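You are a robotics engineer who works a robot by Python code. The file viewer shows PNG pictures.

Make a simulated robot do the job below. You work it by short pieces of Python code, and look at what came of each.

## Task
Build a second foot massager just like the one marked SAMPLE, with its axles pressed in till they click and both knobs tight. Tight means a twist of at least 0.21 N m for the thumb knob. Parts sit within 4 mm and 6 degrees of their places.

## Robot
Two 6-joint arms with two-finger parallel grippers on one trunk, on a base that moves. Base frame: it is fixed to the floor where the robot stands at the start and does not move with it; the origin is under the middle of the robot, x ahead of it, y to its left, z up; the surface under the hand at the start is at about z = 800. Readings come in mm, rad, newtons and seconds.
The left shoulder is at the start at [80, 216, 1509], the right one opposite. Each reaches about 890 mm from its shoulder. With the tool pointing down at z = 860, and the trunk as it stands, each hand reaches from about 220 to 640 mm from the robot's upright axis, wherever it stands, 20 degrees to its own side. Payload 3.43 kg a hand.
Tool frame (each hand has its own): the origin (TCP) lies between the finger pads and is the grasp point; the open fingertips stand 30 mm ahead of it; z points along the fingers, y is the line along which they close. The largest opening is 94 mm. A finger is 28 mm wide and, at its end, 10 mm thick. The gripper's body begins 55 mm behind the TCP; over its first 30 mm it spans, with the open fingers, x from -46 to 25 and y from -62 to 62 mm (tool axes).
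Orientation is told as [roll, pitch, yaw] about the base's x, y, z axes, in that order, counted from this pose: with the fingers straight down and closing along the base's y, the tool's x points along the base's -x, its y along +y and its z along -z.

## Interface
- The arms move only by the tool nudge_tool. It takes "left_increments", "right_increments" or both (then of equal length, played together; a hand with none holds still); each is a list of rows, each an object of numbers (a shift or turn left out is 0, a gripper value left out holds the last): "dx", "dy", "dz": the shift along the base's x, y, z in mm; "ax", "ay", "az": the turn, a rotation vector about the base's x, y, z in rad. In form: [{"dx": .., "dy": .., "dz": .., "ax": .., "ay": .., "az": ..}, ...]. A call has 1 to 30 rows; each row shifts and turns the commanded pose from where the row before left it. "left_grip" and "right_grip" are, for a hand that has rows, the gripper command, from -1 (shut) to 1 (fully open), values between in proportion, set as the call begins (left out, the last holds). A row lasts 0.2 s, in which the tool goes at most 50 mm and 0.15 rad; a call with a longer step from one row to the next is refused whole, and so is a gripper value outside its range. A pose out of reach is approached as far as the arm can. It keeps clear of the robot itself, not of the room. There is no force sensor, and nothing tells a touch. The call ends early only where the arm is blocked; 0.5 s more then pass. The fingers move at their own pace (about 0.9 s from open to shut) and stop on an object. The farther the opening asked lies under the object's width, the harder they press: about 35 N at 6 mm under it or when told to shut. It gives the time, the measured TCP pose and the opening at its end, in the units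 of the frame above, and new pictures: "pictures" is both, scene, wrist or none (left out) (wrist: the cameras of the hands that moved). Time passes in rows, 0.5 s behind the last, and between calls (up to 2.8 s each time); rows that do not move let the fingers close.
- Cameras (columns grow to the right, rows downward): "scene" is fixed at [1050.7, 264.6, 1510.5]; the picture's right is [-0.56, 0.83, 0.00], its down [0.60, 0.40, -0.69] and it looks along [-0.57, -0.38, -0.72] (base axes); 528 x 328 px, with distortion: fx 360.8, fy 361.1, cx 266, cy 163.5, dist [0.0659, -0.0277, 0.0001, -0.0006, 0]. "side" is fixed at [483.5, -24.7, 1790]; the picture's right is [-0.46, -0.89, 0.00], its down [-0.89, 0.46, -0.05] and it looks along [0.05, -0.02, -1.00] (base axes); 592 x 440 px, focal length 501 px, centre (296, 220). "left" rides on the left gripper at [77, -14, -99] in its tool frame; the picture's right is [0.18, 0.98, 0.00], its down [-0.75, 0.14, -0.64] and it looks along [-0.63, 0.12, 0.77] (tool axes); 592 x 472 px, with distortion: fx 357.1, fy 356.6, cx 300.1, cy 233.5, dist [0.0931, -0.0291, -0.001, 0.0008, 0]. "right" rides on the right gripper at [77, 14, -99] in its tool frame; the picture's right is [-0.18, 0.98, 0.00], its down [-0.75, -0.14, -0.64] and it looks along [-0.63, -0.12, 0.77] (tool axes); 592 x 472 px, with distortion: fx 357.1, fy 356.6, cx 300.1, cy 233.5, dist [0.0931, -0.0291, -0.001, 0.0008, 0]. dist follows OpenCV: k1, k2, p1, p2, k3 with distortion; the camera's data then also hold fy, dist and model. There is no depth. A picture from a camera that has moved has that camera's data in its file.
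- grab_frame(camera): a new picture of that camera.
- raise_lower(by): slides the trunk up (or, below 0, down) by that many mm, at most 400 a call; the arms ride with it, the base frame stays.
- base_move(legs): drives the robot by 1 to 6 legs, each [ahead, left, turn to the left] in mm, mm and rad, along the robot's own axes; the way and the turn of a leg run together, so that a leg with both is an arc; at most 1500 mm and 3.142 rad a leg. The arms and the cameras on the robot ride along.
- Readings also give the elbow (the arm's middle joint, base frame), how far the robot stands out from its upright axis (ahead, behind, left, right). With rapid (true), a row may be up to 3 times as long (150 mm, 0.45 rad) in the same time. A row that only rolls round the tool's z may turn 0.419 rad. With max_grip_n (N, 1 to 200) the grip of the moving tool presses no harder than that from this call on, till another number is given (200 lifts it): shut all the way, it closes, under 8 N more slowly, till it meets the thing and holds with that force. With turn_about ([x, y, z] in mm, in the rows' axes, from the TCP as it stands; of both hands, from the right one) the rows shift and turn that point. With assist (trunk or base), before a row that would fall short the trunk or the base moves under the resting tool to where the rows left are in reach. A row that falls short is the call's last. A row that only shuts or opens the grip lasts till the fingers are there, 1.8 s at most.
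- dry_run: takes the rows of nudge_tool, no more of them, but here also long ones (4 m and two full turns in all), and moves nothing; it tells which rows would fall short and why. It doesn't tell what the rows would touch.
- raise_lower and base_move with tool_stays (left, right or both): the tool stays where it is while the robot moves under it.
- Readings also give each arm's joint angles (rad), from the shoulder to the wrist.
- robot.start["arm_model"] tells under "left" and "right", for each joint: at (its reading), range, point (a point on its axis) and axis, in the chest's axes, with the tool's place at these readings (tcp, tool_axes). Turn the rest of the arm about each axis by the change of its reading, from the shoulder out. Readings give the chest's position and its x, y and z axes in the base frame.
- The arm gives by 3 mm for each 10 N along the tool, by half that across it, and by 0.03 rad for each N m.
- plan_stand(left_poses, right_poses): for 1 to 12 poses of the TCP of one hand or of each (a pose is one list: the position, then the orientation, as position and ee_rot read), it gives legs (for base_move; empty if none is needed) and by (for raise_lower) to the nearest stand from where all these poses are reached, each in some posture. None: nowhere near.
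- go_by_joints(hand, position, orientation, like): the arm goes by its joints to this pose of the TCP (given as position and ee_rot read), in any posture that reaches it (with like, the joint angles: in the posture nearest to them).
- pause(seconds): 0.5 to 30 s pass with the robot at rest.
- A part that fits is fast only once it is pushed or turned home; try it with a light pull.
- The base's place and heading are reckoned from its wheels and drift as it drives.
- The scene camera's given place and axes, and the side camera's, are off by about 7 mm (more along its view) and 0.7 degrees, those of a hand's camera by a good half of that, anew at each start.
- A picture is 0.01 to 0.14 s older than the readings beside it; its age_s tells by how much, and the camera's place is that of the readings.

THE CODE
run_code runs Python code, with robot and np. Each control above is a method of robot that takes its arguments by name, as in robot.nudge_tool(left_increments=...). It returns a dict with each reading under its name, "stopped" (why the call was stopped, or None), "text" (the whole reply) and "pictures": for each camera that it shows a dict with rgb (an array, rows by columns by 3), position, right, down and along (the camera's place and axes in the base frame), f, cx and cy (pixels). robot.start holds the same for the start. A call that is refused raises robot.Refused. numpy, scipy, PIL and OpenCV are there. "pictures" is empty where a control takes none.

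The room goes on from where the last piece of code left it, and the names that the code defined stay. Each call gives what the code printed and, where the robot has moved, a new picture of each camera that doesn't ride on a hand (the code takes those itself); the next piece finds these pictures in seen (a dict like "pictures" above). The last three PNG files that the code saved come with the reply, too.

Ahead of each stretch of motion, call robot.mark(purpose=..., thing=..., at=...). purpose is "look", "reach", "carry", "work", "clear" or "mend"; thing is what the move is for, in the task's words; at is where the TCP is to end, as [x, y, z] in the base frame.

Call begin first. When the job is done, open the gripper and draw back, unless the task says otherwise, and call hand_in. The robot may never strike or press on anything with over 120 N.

Request:
begin()

```text
The code runs in /workdir/runs/start0.
t: 0.0
left_position: [501.1, 128.5, 1030.8]
left_ee_rot: [-0.001, 0.0, 0.001]
left_gripper_width: 93.9
left_joint angles: [-0.202, 0.229, 0.0, 1.682, 0.0, -1.913, 0.202]
left_elbow: [193.6, 191.3, 1164.0]
right_position: [560.2, -305.9, 1084.8]
right_ee_rot: [0.0, -0.001, -0.001]
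right_gripper_width: 94.2
right_joint angles: [0.187, 0.424, 0.0, 1.567, 0.0, -1.991, -0.187]
right_elbow: [259.3, -250.9, 1193.1]
trunk travel left (down, up): [-840.0, 0.0]
robot x, y, heading: [-4.6, 1.2, 0.003]
stands out: [606.0, 332.0, 304.0, 368.0]
chest position: [0.4, 0.7, 1508.3]
chest axes: [[1.0, 0.0, -0.0002], [0.0, 1.0, 0.0], [0.0002, 0.0, 1.0]]
at 0 s; pictures: scene, side
```

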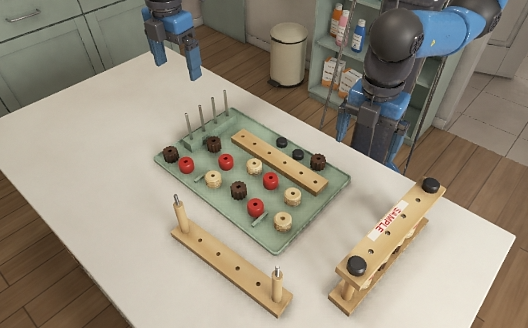

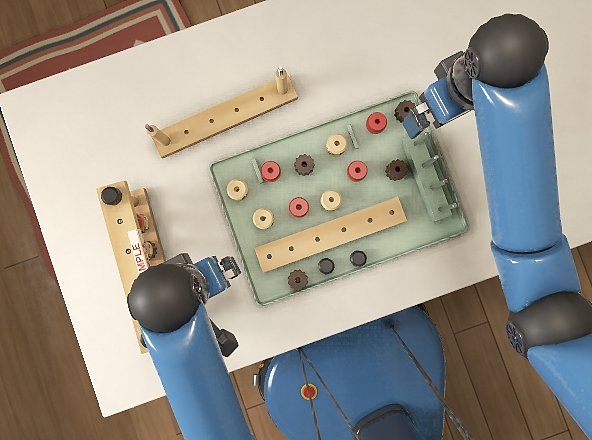

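```python
import cv2, json
from PIL import Image
print(robot.start.keys())
for k,v in robot.start.items():
    if k not in('pictures','text'): print(k,v)
P=robot.start['pictures']
for k,v in P.items():
    print(k,{a:b for a,b in v.items() if a!='rgb'})
def save(name,img,box=None,s=1):
    if box is not None:
        img=img[box[1]:box[3],box[0]:box[2]]
    img=cv2.resize(np.ascontiguousarray(img),None,fx=s,fy=s,interpolation=cv2.INTER_CUBIC)
    Image.fromarray(img).save(name)
save('a.png',P['scene']['rgb'],(140,80,460,328),4)
save('b.png',P['side']['rgb'],(80,50,480,370),3)
```

```text
dict_keys(['stopped', 'text', 't', 'left_position', 'left_ee_rot', 'left_gripper_width', 'left_joint angles', 'left_elbow', 'right_position', 'right_ee_rot', 'right_gripper_width', 'right_joint angles', 'right_elbow', 'trunk travel left (down, up)', 'robot x, y, heading', 'stands out', 'chest position', 'chest axes', 'pictures', 'arm_model'])
stopped None
t 0.0
left_position [501.1, 128.5, 1030.8]
left_ee_rot [-0.001, 0.0, 0.001]
left_gripper_width 93.9
left_joint angles [-0.202, 0.229, 0.0, 1.682, 0.0, -1.913, 0.202]
left_elbow [193.6, 191.3, 1164.0]
right_position [560.2, -305.9, 1084.8]
right_ee_rot [0.0, -0.001, -0.001]
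right_gripper_width 94.2
right_joint angles [0.187, 0.424, 0.0, 1.567, 0.0, -1.991, -0.187]
right_elbow [259.3, -250.9, 1193.1]
trunk travel left (down, up) [-840.0, 0.0]
robot x, y, heading [-4.6, 1.2, 0.003]
stands out [606.0, 332.0, 304.0, 368.0]
chest position [0.4, 0.7, 1508.3]
chest axes [[1.0, 0.0, -0.0002], [0.0, 1.0, 0.0], [0.0002, 0.0, 1.0]]
arm_model {'left': {'at': [-0.20228, 0.22934, 0.0, 1.6832, 0.0, -1.91236, 0.20228], 'range': [[-1.8675, 1.8675], [-1.15192, 2.16421], [0.0, 0.0], [0.03491, 2.56563], [-2.86234, 2.86234], [-2.00713, 2.00713], [-3.00197, 3.00197]], 'point': [[79.6, 215.7, 102.1], [79.6, 215.7, 0.2], [103.9, 210.7, -105.7], [195.7, 191.9, -344.3], [301.7, 170.2, -345.1], [501.0, 129.3, -272.7], [501.0, 129.3, -342.7]], 'axis': [[-0.0002, 0.0, 1.0], [-0.2008, -0.9796, 0.0], [0.0, 0.0, 0.0], [-0.2008, -0.9796, 0.0], [-0.9229, 0.1892, -0.3352], [-0.2008, -0.9796, -0.0001], [-0.0002, 0.0, 1.0]], 'slides': [False, False, False, False, False, False, False], 'tcp': [501.0, 129.3, -477.7], 'tool_axes': [[-1.0, 0.0, -0.0002], [0.0, 1.0, 0.0], [0.0002, 0.0, -1.0]]}, 'right': {'at': [0.18658, 0.42499, 0.0, 1.56661, 0.0, -1.9916, -0.1864], 'range': [[-1.8675, 1.8675], [-1.15192, 2.16421], [0.0, 0.0], [0.03491, 2.56563], [-2.86234, 2.86234], [-2.00713, 2.00713], [-3.00197, 3.00197]], 'point': [[79.6, -215.6, 102.1], [79.6, -215.6, 0.2], [123.7, -223.9, -98.8], [259.7, -249.6, -314.7], [365.7, -269.6, -306.9], [559.3, -306.1, -218.6], [559.4, -306.1, -288.6]], 'axis': [[0.0002, 0.0, -1.0], [-0.1855, -0.9826, 0.0], [0.0, 0.0, 0.0], [-0.1855, -0.9826, 0.0], [0.8968, -0.1693, 0.4087], [-0.1855, -0.9826, 0.0], [0.0002, -0.0001, -1.0]], 'slides': [False, False, False, False, False, False, False], 'tcp': [559.4, -306.1, -423.6], 'tool_axes': [[-1.0, 0.0001, -0.0002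], [0.0001, 1.0, -0.0001], [0.0002, -0.0001, -1.0]]}}
scene {'position': array([1050.7,  264.6, 1510.5]), 'right': array([-0.5581,  0.8298,  0.    ]), 'down': array([ 0.601 ,  0.4042, -0.6895]), 'along': array([-0.5721, -0.3848, -0.7243]), 'f': 360.8, 'cx': 266.0, 'cy': 163.5, 'fy': 361.1, 'dist': array([ 0.0659, -0.0277,  0.0001, -0.0006,  0.    ]), 'model': 'radial', 'age_s': 0.1}
right {'position': array([ 482.6, -291.2, 1182.9]), 'right': array([ 1.856e-01,  9.826e-01, -4.000e-04]), 'down': array([ 0.7534, -0.142 ,  0.642 ]), 'along': array([ 0.6308, -0.1195, -0.7667]), 'f': 357.1, 'cx': 300.1, 'cy': 233.5, 'fy': 356.6, 'dist': array([ 0.0931, -0.0291, -0.001 ,  0.0008,  0.    ]), 'model': 'radial', 'age_s': 0.044}
left {'position': array([ 424. ,  114.9, 1131.4]), 'right': array([-1.836e-01,  9.830e-01,  3.000e-04]), 'down': array([0.7536, 0.1405, 0.6421]), 'along': array([ 0.6311,  0.1182, -0.7666]), 'f': 357.1, 'cx': 300.1, 'cy': 233.5, 'fy': 356.6, 'dist': array([ 0.0931, -0.0291, -0.001 ,  0.0008,  0.    ]), 'model': 'radial', 'age_s': 0.02}
side {'position': array([ 483.5,  -24.7, 1790. ]), 'right': array([-0.4594, -0.8882,  0.    ]), 'down': array([-0.8869,  0.4587, -0.0543]), 'along': array([ 0.0482, -0.0249, -0.9985]), 'f': 501.3, 'cx': 296.0, 'cy': 220.0, 'age_s': 0.045}
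at 0 s; pictures: a.png, b.png
```

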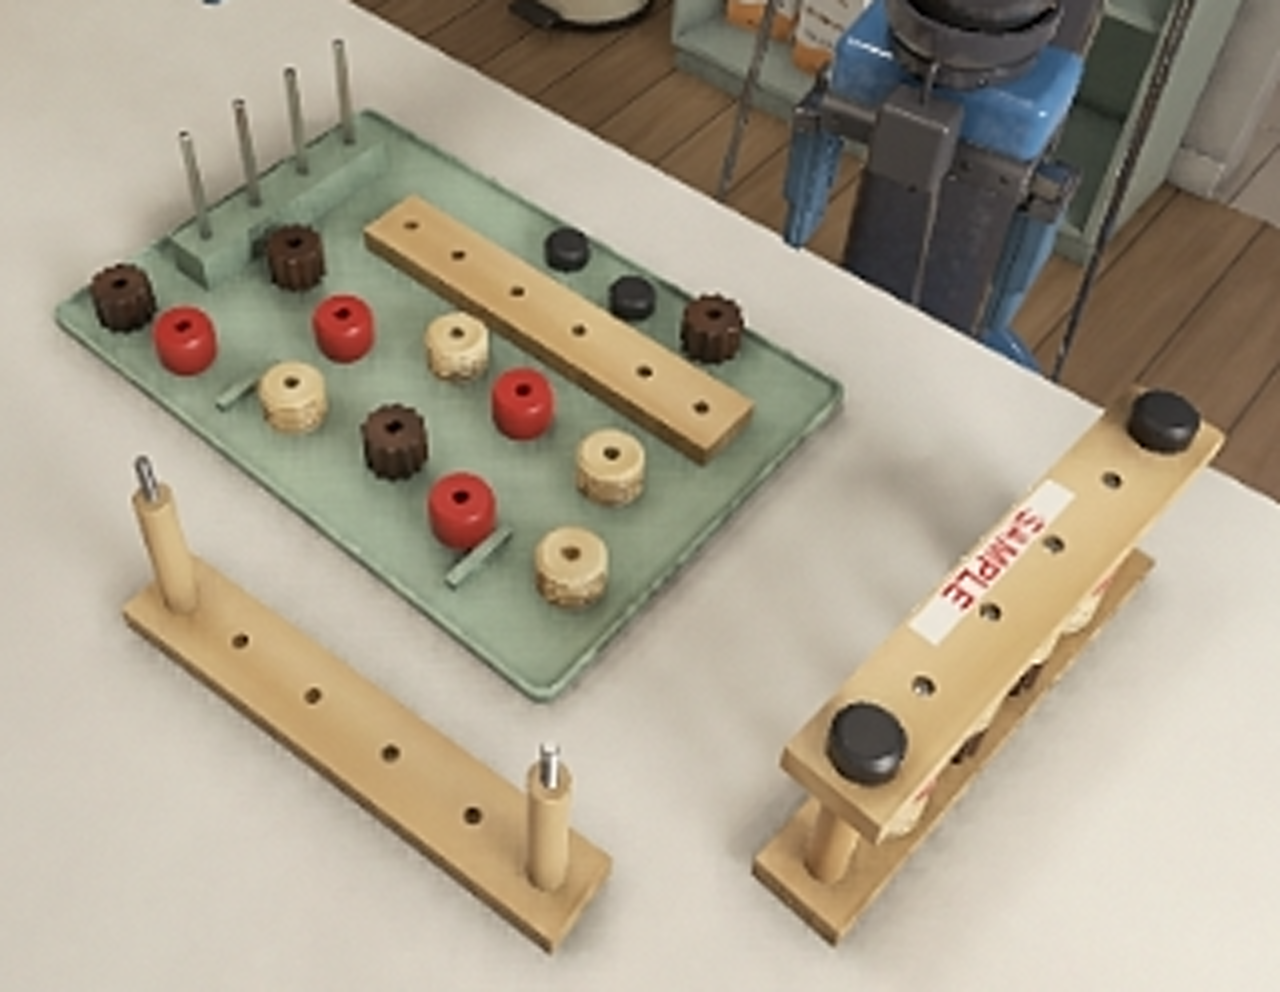

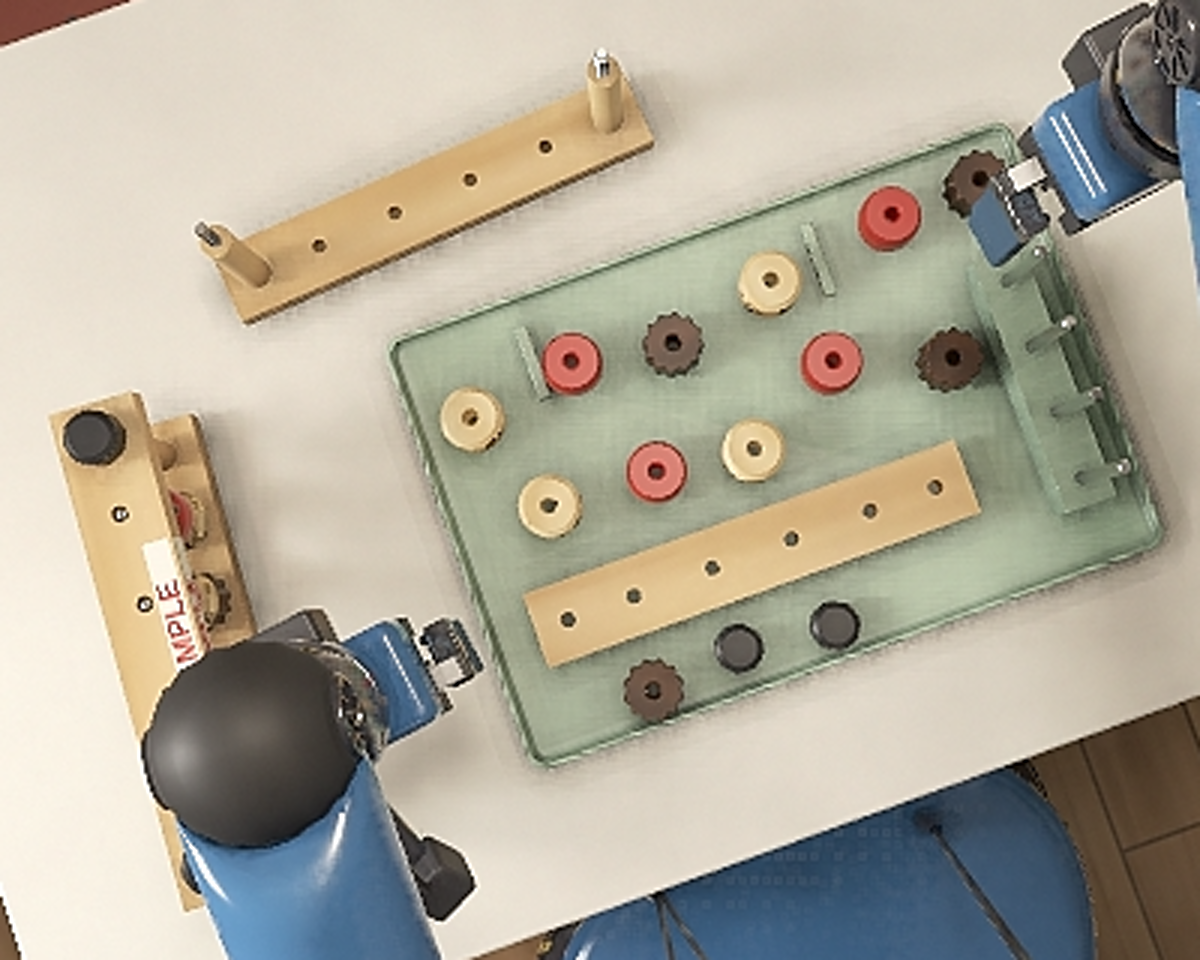

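```python
save('a.png',P['left']['rgb'],None,2)
save('b.png',P['right']['rgb'],None,2)
save('c.png',P['scene']['rgb'],(320,165,460,325),7)
print(robot.start['text'])
```

```text
t: 0.0
left_position: [501.1, 128.5, 1030.8]
left_ee_rot: [-0.001, 0.0, 0.001]
left_gripper_width: 93.9
left_joint angles: [-0.202, 0.229, 0.0, 1.682, 0.0, -1.913, 0.202]
left_elbow: [193.6, 191.3, 1164.0]
right_position: [560.2, -305.9, 1084.8]
right_ee_rot: [0.0, -0.001, -0.001]
right_gripper_width: 94.2
right_joint angles: [0.187, 0.424, 0.0, 1.567, 0.0, -1.991, -0.187]
right_elbow: [259.3, -250.9, 1193.1]
trunk travel left (down, up): [-840.0, 0.0]
robot x, y, heading: [-4.6, 1.2, 0.003]
stands out: [606.0, 332.0, 304.0, 368.0]
chest position: [0.4, 0.7, 1508.3]
chest axes: [[1.0, 0.0, -0.0002], [0.0, 1.0, 0.0], [0.0002, 0.0, 1.0]]
at 0 s; pictures: a.png, b.png, c.png
```

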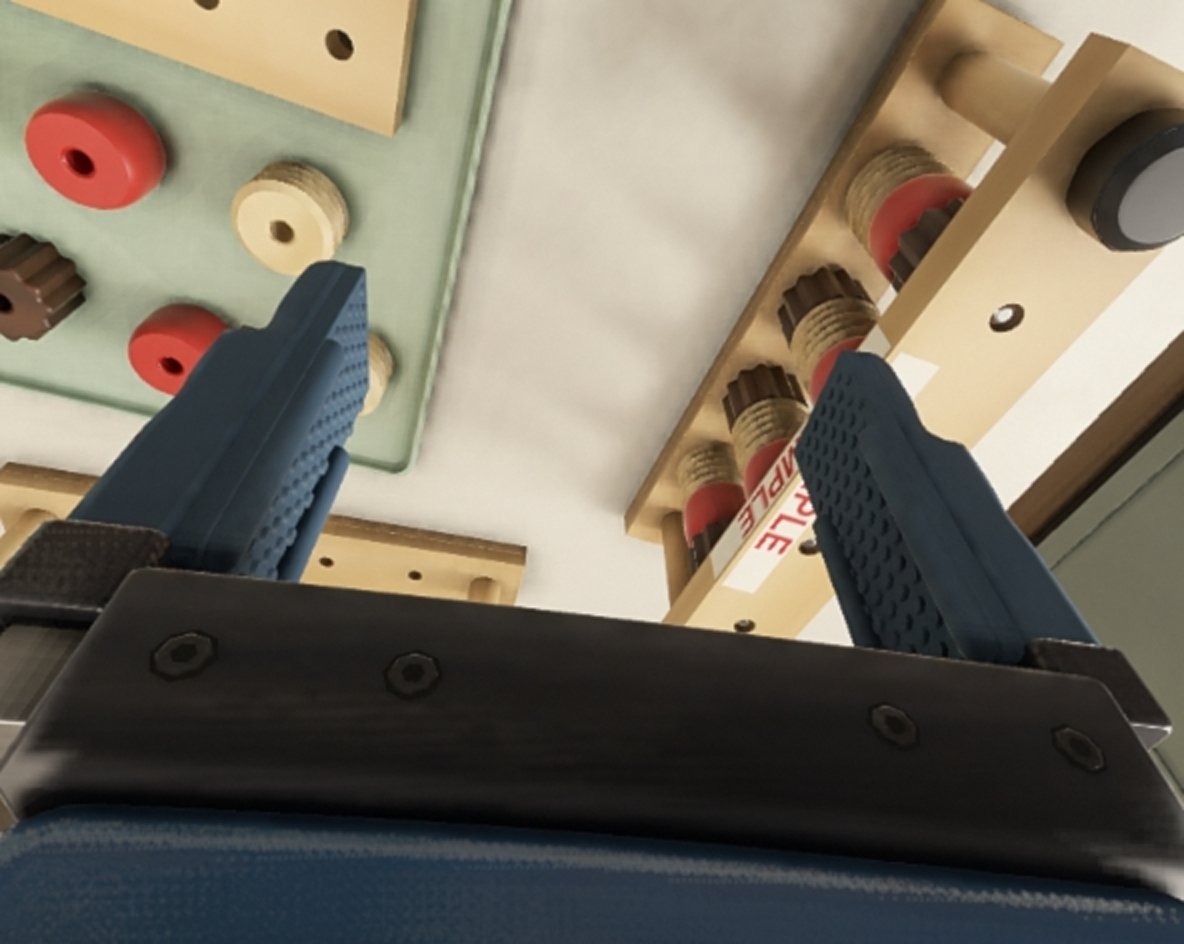

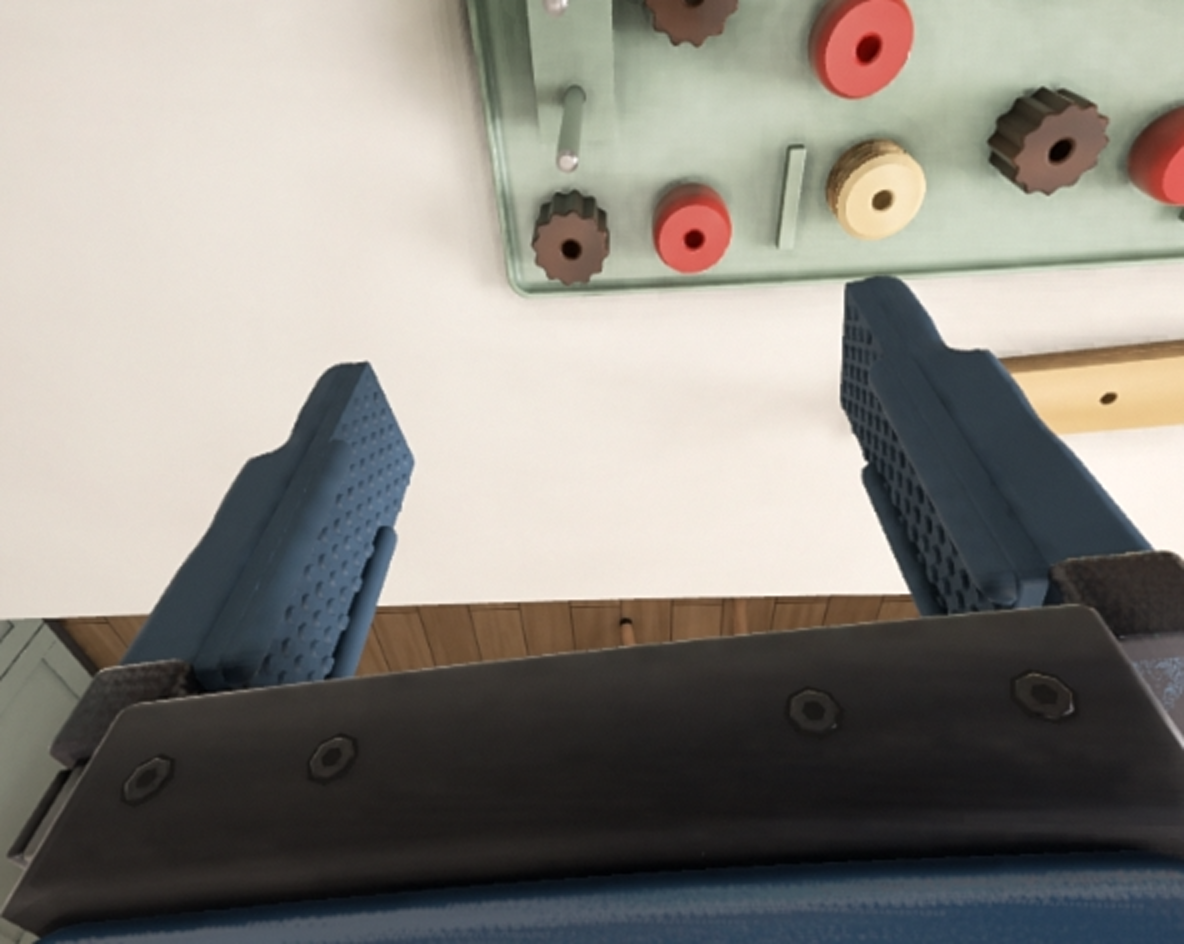

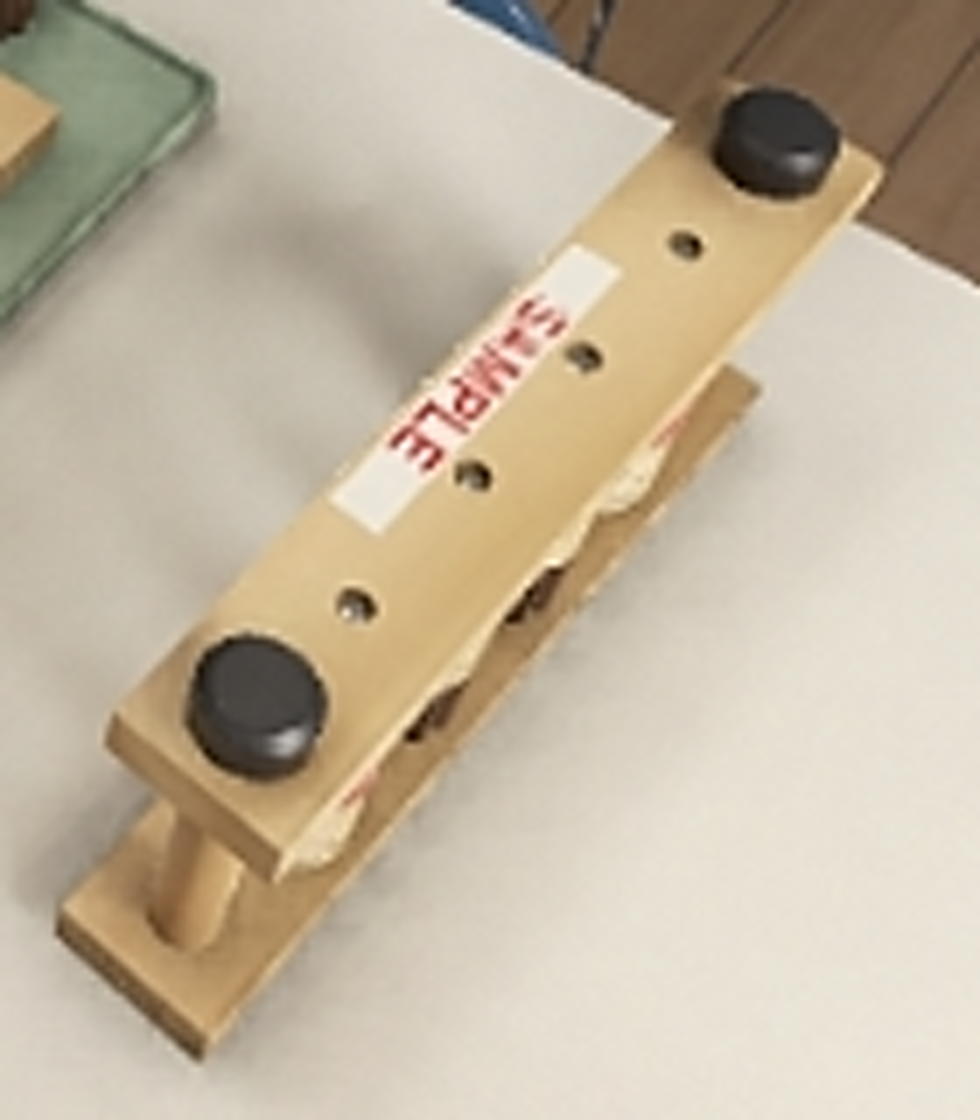

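```python
from scipy.spatial.transform import Rotation as Rot
from scipy.optimize import least_squares
def camR(c): return np.array([c['right'],c['down'],c['along']],float)
def camK(c): return np.array([[c['f'],0,c['cx']],[0,c.get('fy',c['f']),c['cy']],[0,0,1.]])
def camD(c): return np.array(c.get('dist',np.zeros(5)),float)
def proj(c,X):
    X=np.atleast_2d(np.array(X,float)); Y=(X-c['position'])@camR(c).T
    x=Y[:,0]/Y[:,2]; y=Y[:,1]/Y[:,2]; k1,k2,p1,p2,k3=camD(c); r2=x*x+y*y
    f=1+k1*r2+k2*r2*r2+k3*r2**3
    xd=x*f+2*p1*x*y+p2*(r2+2*x*x); yd=y*f+p1*(r2+2*y*y)+2*p2*x*y
    return np.stack([xd*c['f']+c['cx'],yd*c.get('fy',c['f'])+c['cy']],1)
def ray(c,uv):
    p=cv2.undistortPointsIter(np.array(uv,float).reshape(-1,1,2),camK(c),camD(c),None,None,(3,50,1e-9)).reshape(-1,2)
    d=np.c_[p,np.ones(len(p))]@camR(c)
    return d/np.linalg.norm(d,axis=1)[:,None]
def onz(c,uv,z):
    d=ray(c,uv); t=(z-c['position'][2])/d[:,2]
    return c['position']+d*t[:,None]
def tri(obs):
    A=np.zeros((3,3));b=np.zeros(3)
    for c,uv in obs:
        d=ray(c,uv)[0]; M=np.eye(3)-np.outer(d,d); A+=M;b+=M@c['position']
    X=np.linalg.solve(A,b)
    return X,[ (proj(c,X)[0]-np.array(uv)).round(1) for c,uv in obs]
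def un(pt,box,s): # zoomed pixel -> original
    return ((pt[0]+.5)/s-.5+box[0],(pt[1]+.5)/s-.5+box[1])
np.set_printoptions(suppress=True,precision=2,linewidth=150)
save('a.png',P['left']['rgb'],(300,0,592,330),4)
for k in ['scene','side']:
    r=robot.grab_frame(camera=k); print(r.keys(), r['pictures'].keys())
```

```text
dict_keys(['stopped', 'text', 'taken', 'pictures']) dict_keys(['scene'])
dict_keys(['stopped', 'text', 'taken', 'pictures']) dict_keys(['side'])
at 0 s; pictures: a.png
```

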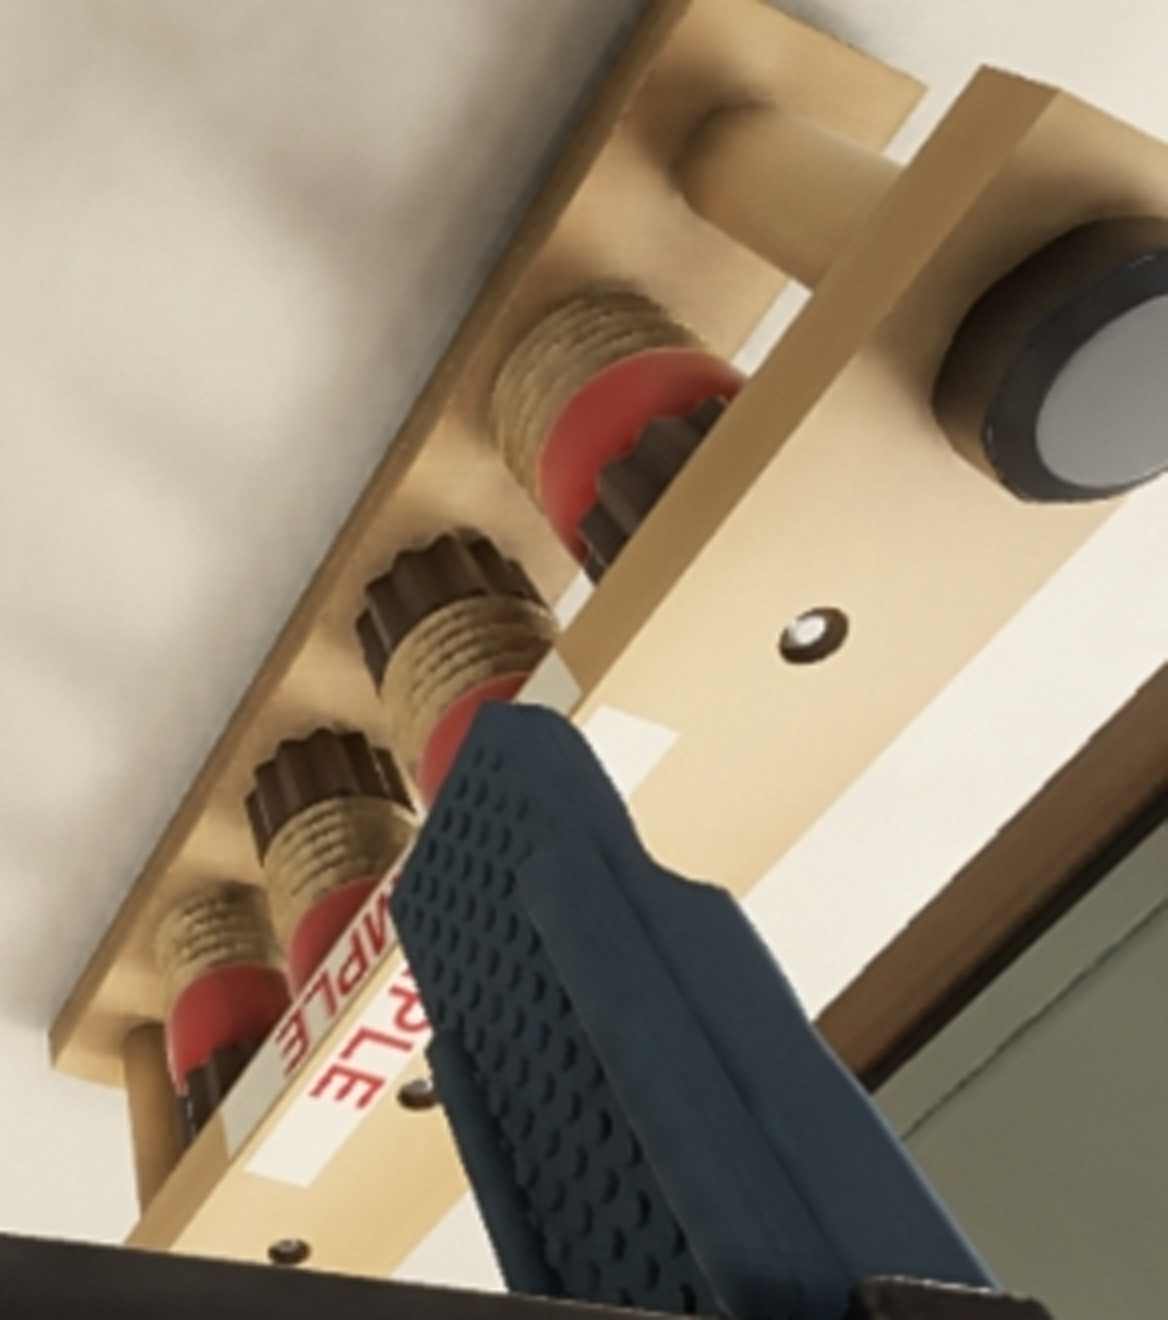

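```python
sc=dict(H1=(240,640),H2=(313,695),H3=(391,752),H4=(473,816),R0=(411,225),R1=(458,255),R2=(517,291),R3=(579,330),R4=(644,372),R5=(701,407),
Ba=(122,283),Ra=(184,326),Bb=(294,243),Rb=(343,314),Ca=(291,383),Cb=(457,333),Bc=(394,427),Rc=(522,390),Rd=(460,497),Cc=(611,453),Cd=(570,553),Bd=(713,314),
K1=(566,243),K2=(632,292),A1=(185,135),A2=(239,103),A3=(290,71),A4=(338,43),S1=(143,461),S2=(549,750))
sd=dict(H1=(545,146),H2=(470,180),H3=(395,212),H4=(319,245),R0=(935,487),R1=(870,511),R2=(791,539),R3=(712,568),R4=(634,596),R5=(568,620),
Ba=(979,178),Ra=(891,214),Bb=(952,357),Rb=(833,361),Ca=(770,279),Cb=(754,449),Bc=(672,342),Rc=(656,471),Rd=(570,361),Cc=(549,506),Cd=(470,418),Bd=(653,690),
K1=(836,624),K2=(738,648),A1=(1039,253),A2=(1068,323),A3=(1097,395),A4=(1123,467),S1=(601,55),S2=(203,230))
lf=dict(R5=(339,45),Rc=(79,161),Cc=(282,231),Rd=(171,365),H3=(326,562),H4=(414,575))
rt=dict(Ba=(571,249),Ra=(694,239),Ca=(882,200),Rb=(868,47),Bc=(1061,150),A1=(567,161),H1=(1108,398))
O={'scene':{k:un(v,(140,80),4) for k,v in sc.items()},'side':{k:un(v,(80,50),3) for k,v in sd.items()},
'left':{k:un(v,(0,0),2) for k,v in lf.items()},'right':{k:un(v,(0,0),2) for k,v in rt.items()}}
X0={}
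for k in sc:
    X,e=tri([(P[c],O[c][k]) for c in O if k in O[c]]); X0[k]=X; print(k,X,e)
```

```text
H1 [770.98 -81.02 844.15] [array([ 5.3, -5.2]), array([-8.2,  1.8]), array([-23.,   8.])]
H2 [778.53 -44.06 812.24] [array([-0.3, -0. ]), array([-0.2,  0.3])]
H3 [782.87  10.24 820.95] [array([-1.2, -1.7]), array([-1.5, -0.9]), array([ 2.3, -2.2])]
H4 [786.95  64.15 819.67] [array([-1.4, -1.9]), array([-1.5, -1.1]), array([ 2.6, -2.3])]
R0 [ 458.16 -217.18  825.23] [array([-0.8, -0.1]), array([-0.7,  1. ])]
R1 [ 463.61 -172.95  823.66] [array([-0.9, -0.1]), array([-0.7,  1.1])]
R2 [ 470.93 -119.18  824.22] [array([-1. , -0.1]), array([-0.8,  1.2])]
R3 [477.76 -65.53 823.2 ] [array([-1. , -0.1]), array([-0.8,  1.2])]
R4 [484.7  -12.36 821.1 ] [array([-1.2, -0.1]), array([-1. ,  1.3])]
R5 [493.21  32.43 825.75] [array([-1.6, -0.6]), array([-1.8,  0.1]), array([ 1.4, -3.6])]
Ba [ 622.32 -332.76  838.66] [array([-0.9, -0.3]), array([-0.9,  0.4]), array([-0. , -1.5])]
Ra [ 628.45 -272.21  837.98] [array([-0.9, -0.4]), array([-1., -0.]), array([ 0.2, -2.2])]
Bb [ 527.24 -264.13  836.54] [array([-0.6, -0.1]), array([-0.5,  0.8])]
Rb [ 562.34 -194.77  837.06] [array([-0.9, -0.3]), array([-1.3, -0.3]), array([ 0.4, -4. ])]
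Ca [ 627.46 -184.02  836.9 ] [array([-0.9, -0.4]), array([-1.1, -0.3]), array([ 0.4, -2.7])]
Cb [ 532.93 -124.26  833.98] [array([-0.9, -0.1]), array([-0.7,  1. ])]
Bc [ 620.63 -109.35  837.11] [array([-1. , -0.4]), array([-1.3, -0.4]), array([ 1. , -3.7])]
Rc [551.09 -62.18 836.83] [array([-1. , -0.7]), array([-1.2,  0. ]), array([ 1.8, -2. ])]
Rd [639.52 -46.49 836.7 ] [array([-0.9, -1. ]), array([-1. , -0.4]), array([ 2.5, -1.8])]
Cc [563.05   8.93 836.44] [array([-1.3, -0.8]), array([-1.5, -0.1]), array([ 1.8, -2.5])]
Cd [634.94  27.29 829.94] [array([-0.7, -0.1]), array([-0.5,  0.7])]
Bd [426.33   4.39 834.48] [array([-1.3, -0.1]), array([-1.1,  1.5])]
K1 [ 409.01 -119.47  820.67] [array([-1.1, -0.1]), array([-0.9,  1.3])]
K2 [424.35 -56.54 819.53] [array([-1.1, -0.1]), array([-0.9,  1.3])]
A1 [ 556.03 -316.61  925.63] [array([-0.2, -0.2]), array([-0.4, -0.8]), array([ 0.3, -3.1])]
A2 [ 510.16 -311.86  923.92] [array([-0.3, -0.1]), array([-0.3,  0.5])]
A3 [ 465.21 -306.21  924.88] [array([-0.5, -0.1]), array([-0.4,  0.7])]
A4 [ 421.49 -299.76  924.64] [array([-0.5, -0.1]), array([-0.4,  0.7])]
S1 [ 771.99 -142.84  936.81] [array([0.2, 0. ]), array([ 0.1, -0.2])]
S2 [787.9  109.34 929.31] [array([-0.6, -0.1]), array([-0.4,  0.5])]
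at 0 s; pictures: none, as the robot has not moved
```

```python
O['right']['H2']=O['right'].pop('H1')
def adj(c,p):
    c=dict(c); R=camR(c)@Rot.from_rotvec(p[3:]).as_matrix().T
    c['position']=np.array(c['position'])+p[:3]; c['right'],c['down'],c['along']=R; return c
cams=['scene','side','left','right']; names=list(sc)
def res(x):
    r=[]
    for i,c in enumerate(cams):
        p=x[6*i:6*i+6]; cc=adj(P[c],p)
        s=1 if i<2 else .55
        r+=list(p[:3]/(5*s))+list(p[3:]/(0.008*s))
        for k,uv in O[c].items():
            j=names.index(k); r+=list((proj(cc,x[24+3*j:27+3*j])[0]-uv)/0.3)
    Z=dict(zip(names,x[24:].reshape(-1,3)))
    for g in (['H1','H2','H3','H4'],['R0','R1','R2','R3','R4','R5'],['Ba','Bb','Bc','Bd','Ra','Rb','Rc','Rd','Ca','Cb','Cc','Cd'],['A1','A2','A3','A4'],['S1','S2'],['K1','K2']):
        z=np.array([Z[k][2] for k in g]); r+=list((z-z.mean())/0.3)
    return np.array(r)
s=least_squares(res,np.r_[np.zeros(24),np.concatenate([X0[k] for k in names])])
print(s.cost,s.x[:24].reshape(4,6)*[1,1,1,57.3,57.3,57.3])
X1=dict(zip(names,s.x[24:].reshape(-1,3)))
for k in names: print(k,X1[k])
C1={c:adj(P[c],s.x[6*i:6*i+6]) for i,c in enumerate(cams)}
print('edge',onz(C1['side'],[(105,415),(300,343),(490,277)],800),onz(C1['scene'],[(180,53),(400,175),(515,236)],800))
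save('a.png',P['side']['rgb'],(220,270,520,440),4)
save('b.png',P['scene']['rgb'],(280,0,528,220),4)
```

```text
19.0245121705189 [[-3.2  -4.71 -2.24  0.07 -0.27  0.  ]
 [ 4.16 -6.02  6.56  0.63  0.01 -0.4 ]
 [ 1.41  2.03 -0.82  0.1   0.15  0.25]
 [-1.7   1.22 -0.48 -0.07 -0.12  0.06]]
H1 [779.15 -96.18 820.36]
H2 [782.63 -42.25 820.28]
H3 [786.43  11.81 820.51]
H4 [790.19  65.68 820.25]
R0 [ 461.79 -215.41  824.83]
R1 [ 467.78 -170.88  824.79]
R2 [ 475.32 -117.33  824.86]
R3 [482.61 -63.57 824.85]
R4 [490.23 -10.38 824.79]
R5 [496.55  34.26 824.88]
Ba [ 624.06 -332.48  835.96]
Ra [ 630.38 -271.54  835.97]
Bb [ 530.55 -262.6   835.95]
Rb [ 564.22 -193.76  835.9 ]
Ca [ 629.33 -183.    835.89]
Cb [ 537.45 -122.38  835.93]
Bc [ 622.87 -108.18  836.02]
Rc [554.18 -60.52 835.87]
Rd [642.79 -45.03 835.93]
Cc [566.29  10.67 835.88]
Cd [640.36  28.94 835.94]
Bd [431.53   6.25 835.97]
K1 [ 413.29 -117.55  820.84]
K2 [429.18 -54.46 820.84]
A1 [ 557.58 -316.51  922.46]
A2 [ 512.86 -311.03  922.41]
A3 [ 467.75 -305.68  922.44]
A4 [ 423.96 -298.97  922.4 ]
S1 [ 775.45 -141.81  939.67]
S2 [792.83 109.57 939.45]
edge [[ 371.19  464.46  800.  ]
 [ 317.37   60.82  800.  ]
 [ 257.45 -331.1   800.  ]] [[ 201.32 -698.98  800.  ]
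 [ 334.05  198.1   800.  ]
 [ 369.35  468.59  800.  ]]
at 0 s; pictures: a.png, b.png
```

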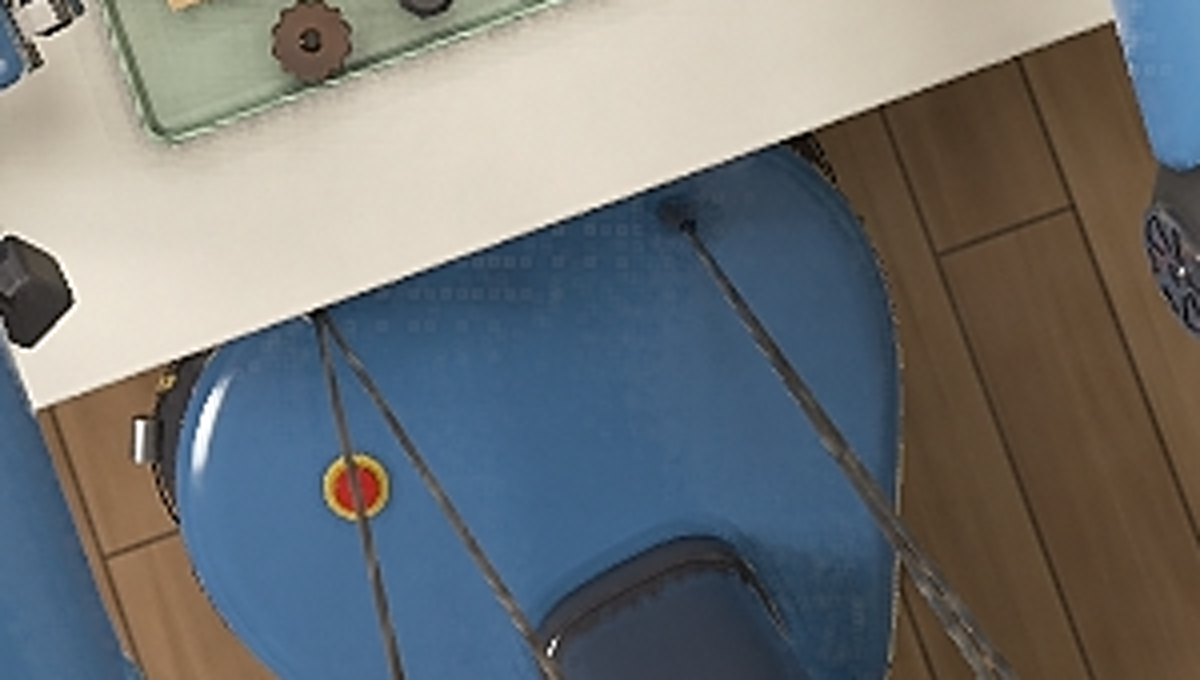

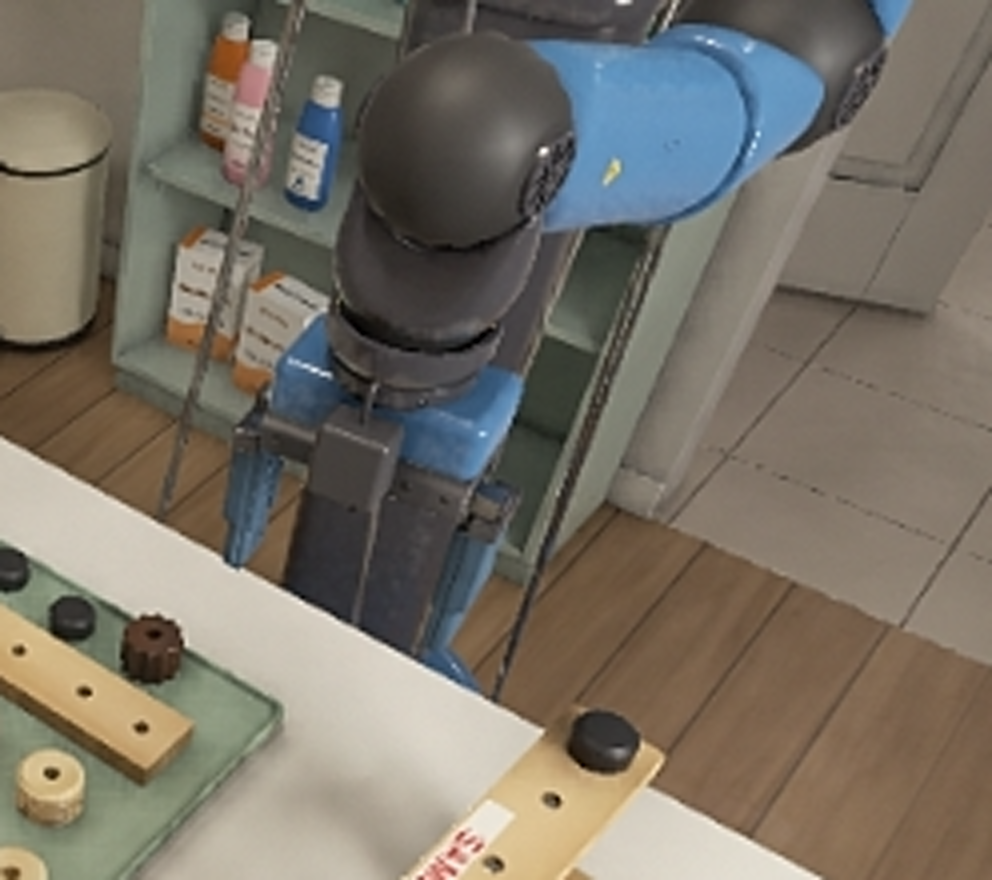

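```python
def plane(c,a,b):
    d=ray(c,[a,b]); n=np.cross(d[0],d[1]); n/=np.linalg.norm(n); return n,n@c['position']
def lineat(p1,p2,z):
    return np.linalg.solve(np.array([p1[0],p2[0],[0,0,1]]),[p1[1],p2[1],z])
us=lambda p:un(p,(220,270),4); uc=lambda p:un(p,(280,0),4)
pr=(plane(C1['side'],us((688,225)),us((1000,670))),plane(C1['scene'],uc((165,515)),uc((298,5))))
pl=(plane(C1['side'],us((320,318)),us((400,680))),plane(C1['scene'],uc((498,695)),uc((660,230))))
pl2=(plane(C1['side'],us((320,318)),us((555,680))),plane(C1['scene'],uc((498,695)),uc((660,230))))
for z in (300,700,800,1100): print(z,lineat(*pr,z),lineat(*pl,z),lineat(*pl2,z))
poses=[[779,-96,880,0,0,0],[790,66,880,0,0,0],[793,110,1020,0,0,0],[424,-299,930,0,0,0],[431,6,835,0,0,0],[413,-117,835,0,0,0],[624,-332,835,0,0,0],[424,-299,1020,0,0,0]]
print(robot.plan_stand(right_poses=poses)['text'])
print(robot.plan_stand(right_poses=poses[:3])['text'])
print(robot.plan_stand(left_poses=poses[:3])['text'])
```

```text
300 [ 108.42 -161.55  300.  ] [-35.47 184.38 300.  ] [-4317.92  -325.09   300.  ]
700 [  48.75 -146.79  700.  ] [-40.44 166.14 700.  ] [-5637.86  -499.78   700.  ]
800 [  33.84 -143.1   800.  ] [-41.68 161.57 800.  ] [-5967.84  -543.45   800.  ]
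1100 [ -10.91 -132.03 1100.  ] [ -45.4   147.89 1100.  ] [-6957.79  -674.47  1100.  ]
legs: None
by: None
legs: None
by: None
legs: None
by: None
at 0 s; pictures: scene, side
```

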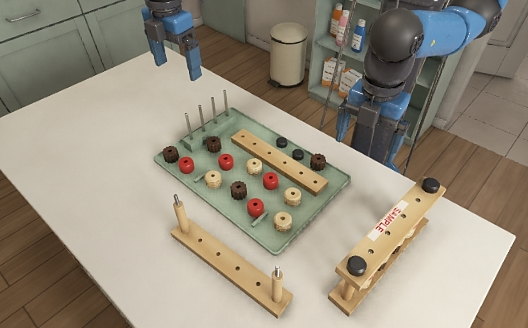

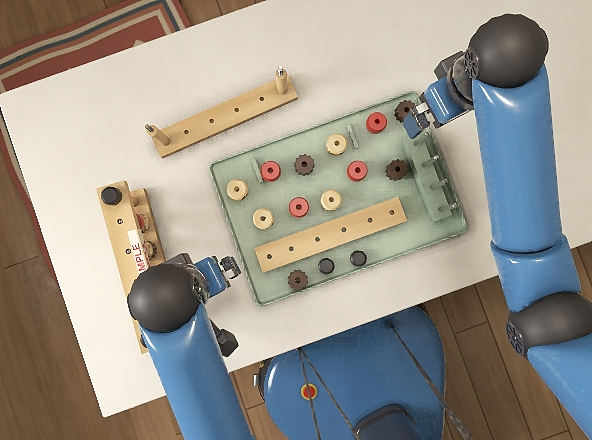

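```python
for p in poses+[[560,-305,1084,0,0,0],[700,-100,900,0,0,0],[660,-100,900,0,0,0]]:
    print(p,robot.plan_stand(right_poses=[p])['text'].replace('\n',' '))
for p in [[779,-96,900],[790,66,900],[793,110,1000]]:
    d=np.array(p)-robot.start['right_position']
    print(robot.dry_run(right_increments=[dict(dx=d[0],dy=d[1],dz=d[2])])['text'])
```

```text
[779, -96, 880, 0, 0, 0] legs: [[0.0, 0.0, 0.524]] by: -300.0
[790, 66, 880, 0, 0, 0] legs: [[600.0, 750.0, 0.0]] by: -200.0
[793, 110, 1020, 0, 0, 0] legs: [[600.0, 750.0, 0.0]] by: 0.0
[424, -299, 930, 0, 0, 0] legs: [] by: 0.0
[431, 6, 835, 0, 0, 0] legs: [] by: -200.0
[413, -117, 835, 0, 0, 0] legs: [] by: -100.0
[624, -332, 835, 0, 0, 0] legs: [[75.0, 0.0, 0.0]] by: -200.0
[424, -299, 1020, 0, 0, 0] legs: [] by: 0.0
[560, -305, 1084, 0, 0, 0] legs: [] by: 0.0
[700, -100, 900, 0, 0, 0] legs: [[0.0, 0.0, 0.524]] by: -200.0
[660, -100, 900, 0, 0, 0] legs: [[75.0, 75.0, 0.0]] by: -200.0
right hand would fall short: row 1 (row 1: the arm is stretched; short by 159.0 mm and 0.0 rad; no clear posture reaches the last pose from here; it does with the base 100.0 mm ahead and 0.0 to the left and the trunk moved by -300.0; with assist the robot looks for a place from which the rows are in reach)
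right hand would fall short: row 1 (row 1: the arm is stretched; short by 234.0 mm and 0.0 rad; no clear posture reaches the last pose from here; it does with the base 212.0 mm ahead and 212.0 to the left and the trunk moved by -150.0; with assist the robot looks for a place from which the rows are in reach)
right hand would fall short: row 1 (row 1: the arm is stretched; short by 214.0 mm and 0.0 rad; no clear posture reaches the last pose from here; it does with the base 141.0 mm ahead and 141.0 to the left and the trunk moved by -150.0; with assist the robot looks for a place from which the rows are in reach)
at 0 s; pictures: scene, side
```

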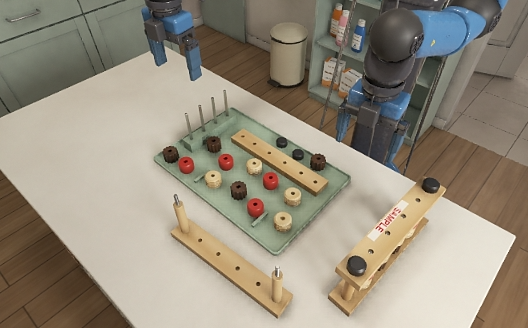

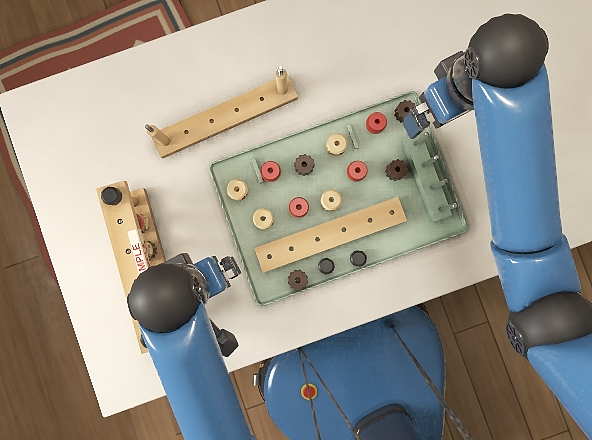

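```python
for y in (-900,-700,-500,-300,-100,100):
    for x in (700,780,860):
        xx=x+0.149*y
        r=robot.plan_stand(right_poses=[[xx,y,900,0,0,0]])
        print(x,y,r['text'].replace('\n',' '))
print('far edge',onz(C1['side'],[(0,92),(265,0)],800),onz(C1['scene'],[(0,118),(132,326),(470,327)],800))
for z in (150,300):
    print(onz(C1['side'],[us((790,145)),us((815,145)),us((900,350)),us((210,355)),us((140,440)),us((640,545))],z))
```

```text
700 -900 legs: [[0.0, -450.0, 0.0]] by: -200.0
780 -900 legs: [[0.0, -450.0, 0.0]] by: -300.0
860 -900 legs: None by: None
700 -700 legs: [[0.0, -300.0, 0.0], [0.0, 0.0, 0.262]] by: -200.0
780 -700 legs: [[0.0, -375.0, 0.0], [0.0, 0.0, 0.262]] by: -200.0
860 -700 legs: None by: None
700 -500 legs: [[0.0, -225.0, 0.0], [0.0, 0.0, 0.262]] by: -200.0
780 -500 legs: [[75.0, 0.0, 0.0]] by: -300.0
860 -500 legs: None by: None
700 -300 legs: [[75.0, 0.0, 0.0]] by: -200.0
780 -300 legs: [[75.0, 0.0, 0.0]] by: -200.0
860 -300 legs: None by: None
700 -100 legs: [[0.0, 0.0, 0.524]] by: -200.0
780 -100 legs: [[0.0, 0.0, 1.047]] by: -200.0
860 -100 legs: [[0.0, 0.0, 1.047]] by: -300.0
700 100 legs: [[75.0, 225.0, 0.0], [0.0, 0.0, 0.262]] by: -200.0
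780 100 legs: [[600.0, 750.0, 0.0]] by: -100.0
860 100 legs: [[675.0, 750.0, 0.0]] by: -100.0
far edge [[1044.99  364.99  800.  ]
 [ 961.55 -197.92  800.  ]] [[ 779.89 -874.6   800.  ]
 [ 979.71  -89.07  800.  ]
 [ 628.74  433.37  800.  ]]
[[ 135.21 -272.75  150.  ]
 [ 125.79 -290.71  150.  ]
 [ -50.86 -272.98  150.  ]
 [ 204.6   223.68  150.  ]
 [ 170.64  305.48  150.  ]
 [ -90.32  -13.47  150.  ]]
[[ 167.32 -250.7   300.  ]
 [ 158.75 -267.03  300.  ]
 [  -1.8  -250.91  300.  ]
 [ 230.39  200.51  300.  ]
 [ 199.52  274.86  300.  ]
 [ -37.67  -15.04  300.  ]]
at 0 s; pictures: scene, side
```

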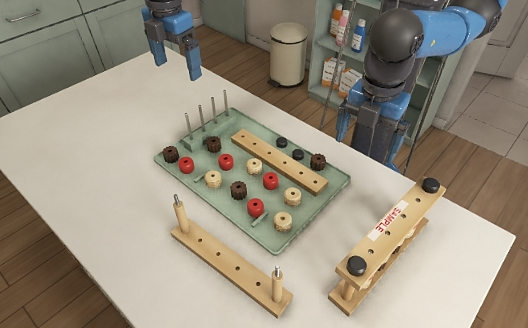

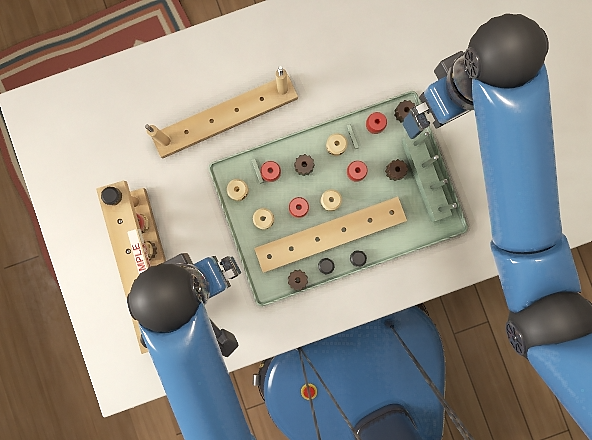

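```python
AM=robot.start['arm_model']
R0=np.diag([-1.,1,-1])
def rpy2R(o): return Rot.from_euler('xyz',o).as_matrix()@R0
def R2rpy(R): return Rot.from_matrix(R@R0.T).as_euler('xyz')
IDX=[0,1,3,4,5,6]
def fk(h,q):
    m=AM[h]; R=np.eye(3); t=np.zeros(3); pts=[]
    for i in IDX:
        p=np.array(m['point'][i]); pts.append(R@p+t)
        a=np.array(m['axis'][i]); a=a/np.linalg.norm(a)
        Ri=Rot.from_rotvec(a*(q[i]-m['at'][i])).as_matrix()
        t=t+R@(p-Ri@p); R=R@Ri
    return R@np.array(m['tcp'])+t, R@np.array(m['tool_axes']).T, pts
def ik(h,p,R,stand=(0,0,0,1508.5),q0=None):
    Rb=Rot.from_euler('z',stand[2]).as_matrix(); o=np.array([stand[0],stand[1],stand[3]])
    pc=Rb.T@(np.array(p)-o); Rc=Rb.T@R
    q0=np.array(AM[h]['at'] if q0 is None else q0,float)
    def f(x):
        q=np.zeros(7); q[IDX]=x; a,B,_=fk(h,q)
        return np.r_[a-pc,200*Rot.from_matrix(B@Rc.T).as_rotvec()]
    s=least_squares(f,q0[IDX],method='lm'); q=np.zeros(7); q[IDX]=s.x
    rg=np.array(AM[h]['range'])[IDX]; mar=np.minimum(s.x-rg[:,0],rg[:,1]-s.x)
    return q,np.linalg.norm(s.fun),mar,Rb@fk(h,q)[2][2]+o
print(fk('right',robot.start['right_joint angles'])[0])
# fast planar test, tool down
def ok(r,zt,zs):
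    dz=zt+205-zs; d=np.hypot(r,dz)
    if d>672 or d<260: return False
    off=np.degrees(np.arccos((d*d+319.7**2-364.4**2)/(2*d*319.7)))
    return off+np.degrees(np.arctan2(dz,r))<17
for zs in (1509,1450,1400,1350,1300,1250):
    print(zs,[ (zt,[ (a[0],a[-1]) if len(a) else None for a in [[r for r in range(100,700,10) if ok(r,zt,zs)]]][0]) for zt in (835,870,900,950,1000,1030)])
```

```text
[ 559.11 -306.25 -423.96]
1509 [(835, (100, 480)), (870, (100, 510)), (900, (100, 530)), (950, (100, 570)), (1000, (100, 590)), (1030, (100, 610))]
1450 [(835, (100, 530)), (870, (100, 550)), (900, (100, 570)), (950, (100, 600)), (1000, (100, 620)), (1030, (500, 630))]
1400 [(835, (100, 560)), (870, (100, 580)), (900, (100, 600)), (950, (100, 620)), (1000, (530, 640)), (1030, (570, 650))]
1350 [(835, (100, 590)), (870, (100, 610)), (900, (100, 620)), (950, (530, 640)), (1000, (590, 650)), (1030, (610, 660))]
1300 [(835, (100, 610)), (870, (490, 630)), (900, (530, 640)), (950, (590, 650)), (1000, (620, 660)), (1030, (640, 660))]
1250 [(835, (510, 630)), (870, (560, 640)), (900, (590, 650)), (950, (620, 660)), (1000, (650, 670)), (1030, (660, 670))]
at 0 s; pictures: none, as the robot has not moved
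```

```python
CMD={'left':[np.array([501.0,129.2,1030.8]),rpy2R([0,0,0])],'right':[np.array([559.5,-306.0,1084.8]),rpy2R([0,0,0])]}
LOG=[]
from scipy.spatial.transform import Slerp
def mkpath(h,wps,v=45,w=0.13,blend=25,ease=True):
    """wps: list of (pos, rpy or None). Smooth path -> list of (pos,R) per row"""
    ps=[CMD[h][0]];Rs=[CMD[h][1]]
    for p,o in wps:
        ps.append(np.array(p,float)); Rs.append(Rs[-1] if o is None else (rpy2R(o) if np.ndim(o)==1 else o))
    L=[max(np.linalg.norm(ps[i+1]-ps[i])/v,Rot.from_matrix(Rs[i+1]@Rs[i].T).magnitude()/w,1e-3) for i in range(len(ps)-1)]
    S=np.r_[0,np.cumsum(L)]; sl=Slerp(S,Rot.from_matrix(np.array(Rs))); ps=np.array(ps)
    pos=lambda s:np.array([np.interp(s,S,ps[:,k]) for k in range(3)])
    T=S[-1]
    if ease:
        n=max(1,int(np.ceil(T+1))) if T>0.3 else 1
        wt=np.ones(n)
        if n>=3: wt[0]=.55; wt[-1]=.45
    else:
        n=max(1,int(np.ceil(T-1e-6))); wt=np.ones(n)
    ss=np.cumsum(wt)/wt.sum()*T
    out=[]
    for s in ss:
        b=min(blend/v,s,T-s)
        p=np.mean([pos(u) for u in np.linspace(s-b,s+b,9)],0) if b>1e-6 else pos(s)
        out.append((p,sl(min(s,T)).as_matrix()))
    return out
def torows(h,path):
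    p,R=CMD[h]; rows=[]
    for q,Q in path:
        d=q-p; a=Rot.from_matrix(Q@R.T).as_rotvec()
        rows.append(dict(dx=float(d[0]),dy=float(d[1]),dz=float(d[2]),ax=float(a[0]),ay=float(a[1]),az=float(a[2]))); p,R=q,Q
    return rows
def play(h,path,grip=None,pics='wrist',quiet=False,**kw):
    global last
    rows=torows(h,path); a={h+'_increments':rows}
    if grip is not None: a[h+'_grip']=float(grip)
    if pics: a['pictures']=pics
    r=robot.nudge_tool(**a,**kw); CMD[h]=[path[-1][0].copy(),path[-1][1].copy()]; last=r
    LOG.append((h,CMD[h][0].copy(),R2rpy(CMD[h][1]),r))
    if not quiet or r['stopped']:
        print('t',r['t'],'n',len(rows),'cmd',CMD[h][0],'err',np.array(r[h+'_position'])-CMD[h][0],'roterr mrad',1000*Rot.from_matrix(rpy2R(r[h+'_ee_rot'])@CMD[h][1].T).as_rotvec(),'w',r[h+'_gripper_width'],'chest z',r['chest position'][2],'STOP %s'%r['stopped'] if r['stopped'] else '')
    if r['stopped']: print(r['text']); raise RuntimeError('stopped')
    return r
def go(h,wps,grip=None,pics='wrist',v=45,w=0.13,blend=25,ease=True,**kw):
    return play(h,mkpath(h,wps,v,w,blend,ease),grip,pics,**kw)
def dry(h,wps,**kw): return robot.dry_run(**{h+'_increments':torows(h,mkpath(h,wps,**kw))})['text']
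wp=[((220,470,1010),(0,0,-0.7))]
d=dry('left',wp); print(d)
print(ik('left',wp[0][0],rpy2R(wp[0][1])))
```

```text
every row is in reach
(array([ 1.07, -0.16,  0.  ,  2.07, -0.  , -1.91, -1.77]), np.float64(3.560261980119534e-13), array([0.8 , 0.99, 0.5 , 2.86, 0.1 , 1.24]), array([  69.29,  196.8 , 1145.02]))
at 0 s; pictures: scene, side
```

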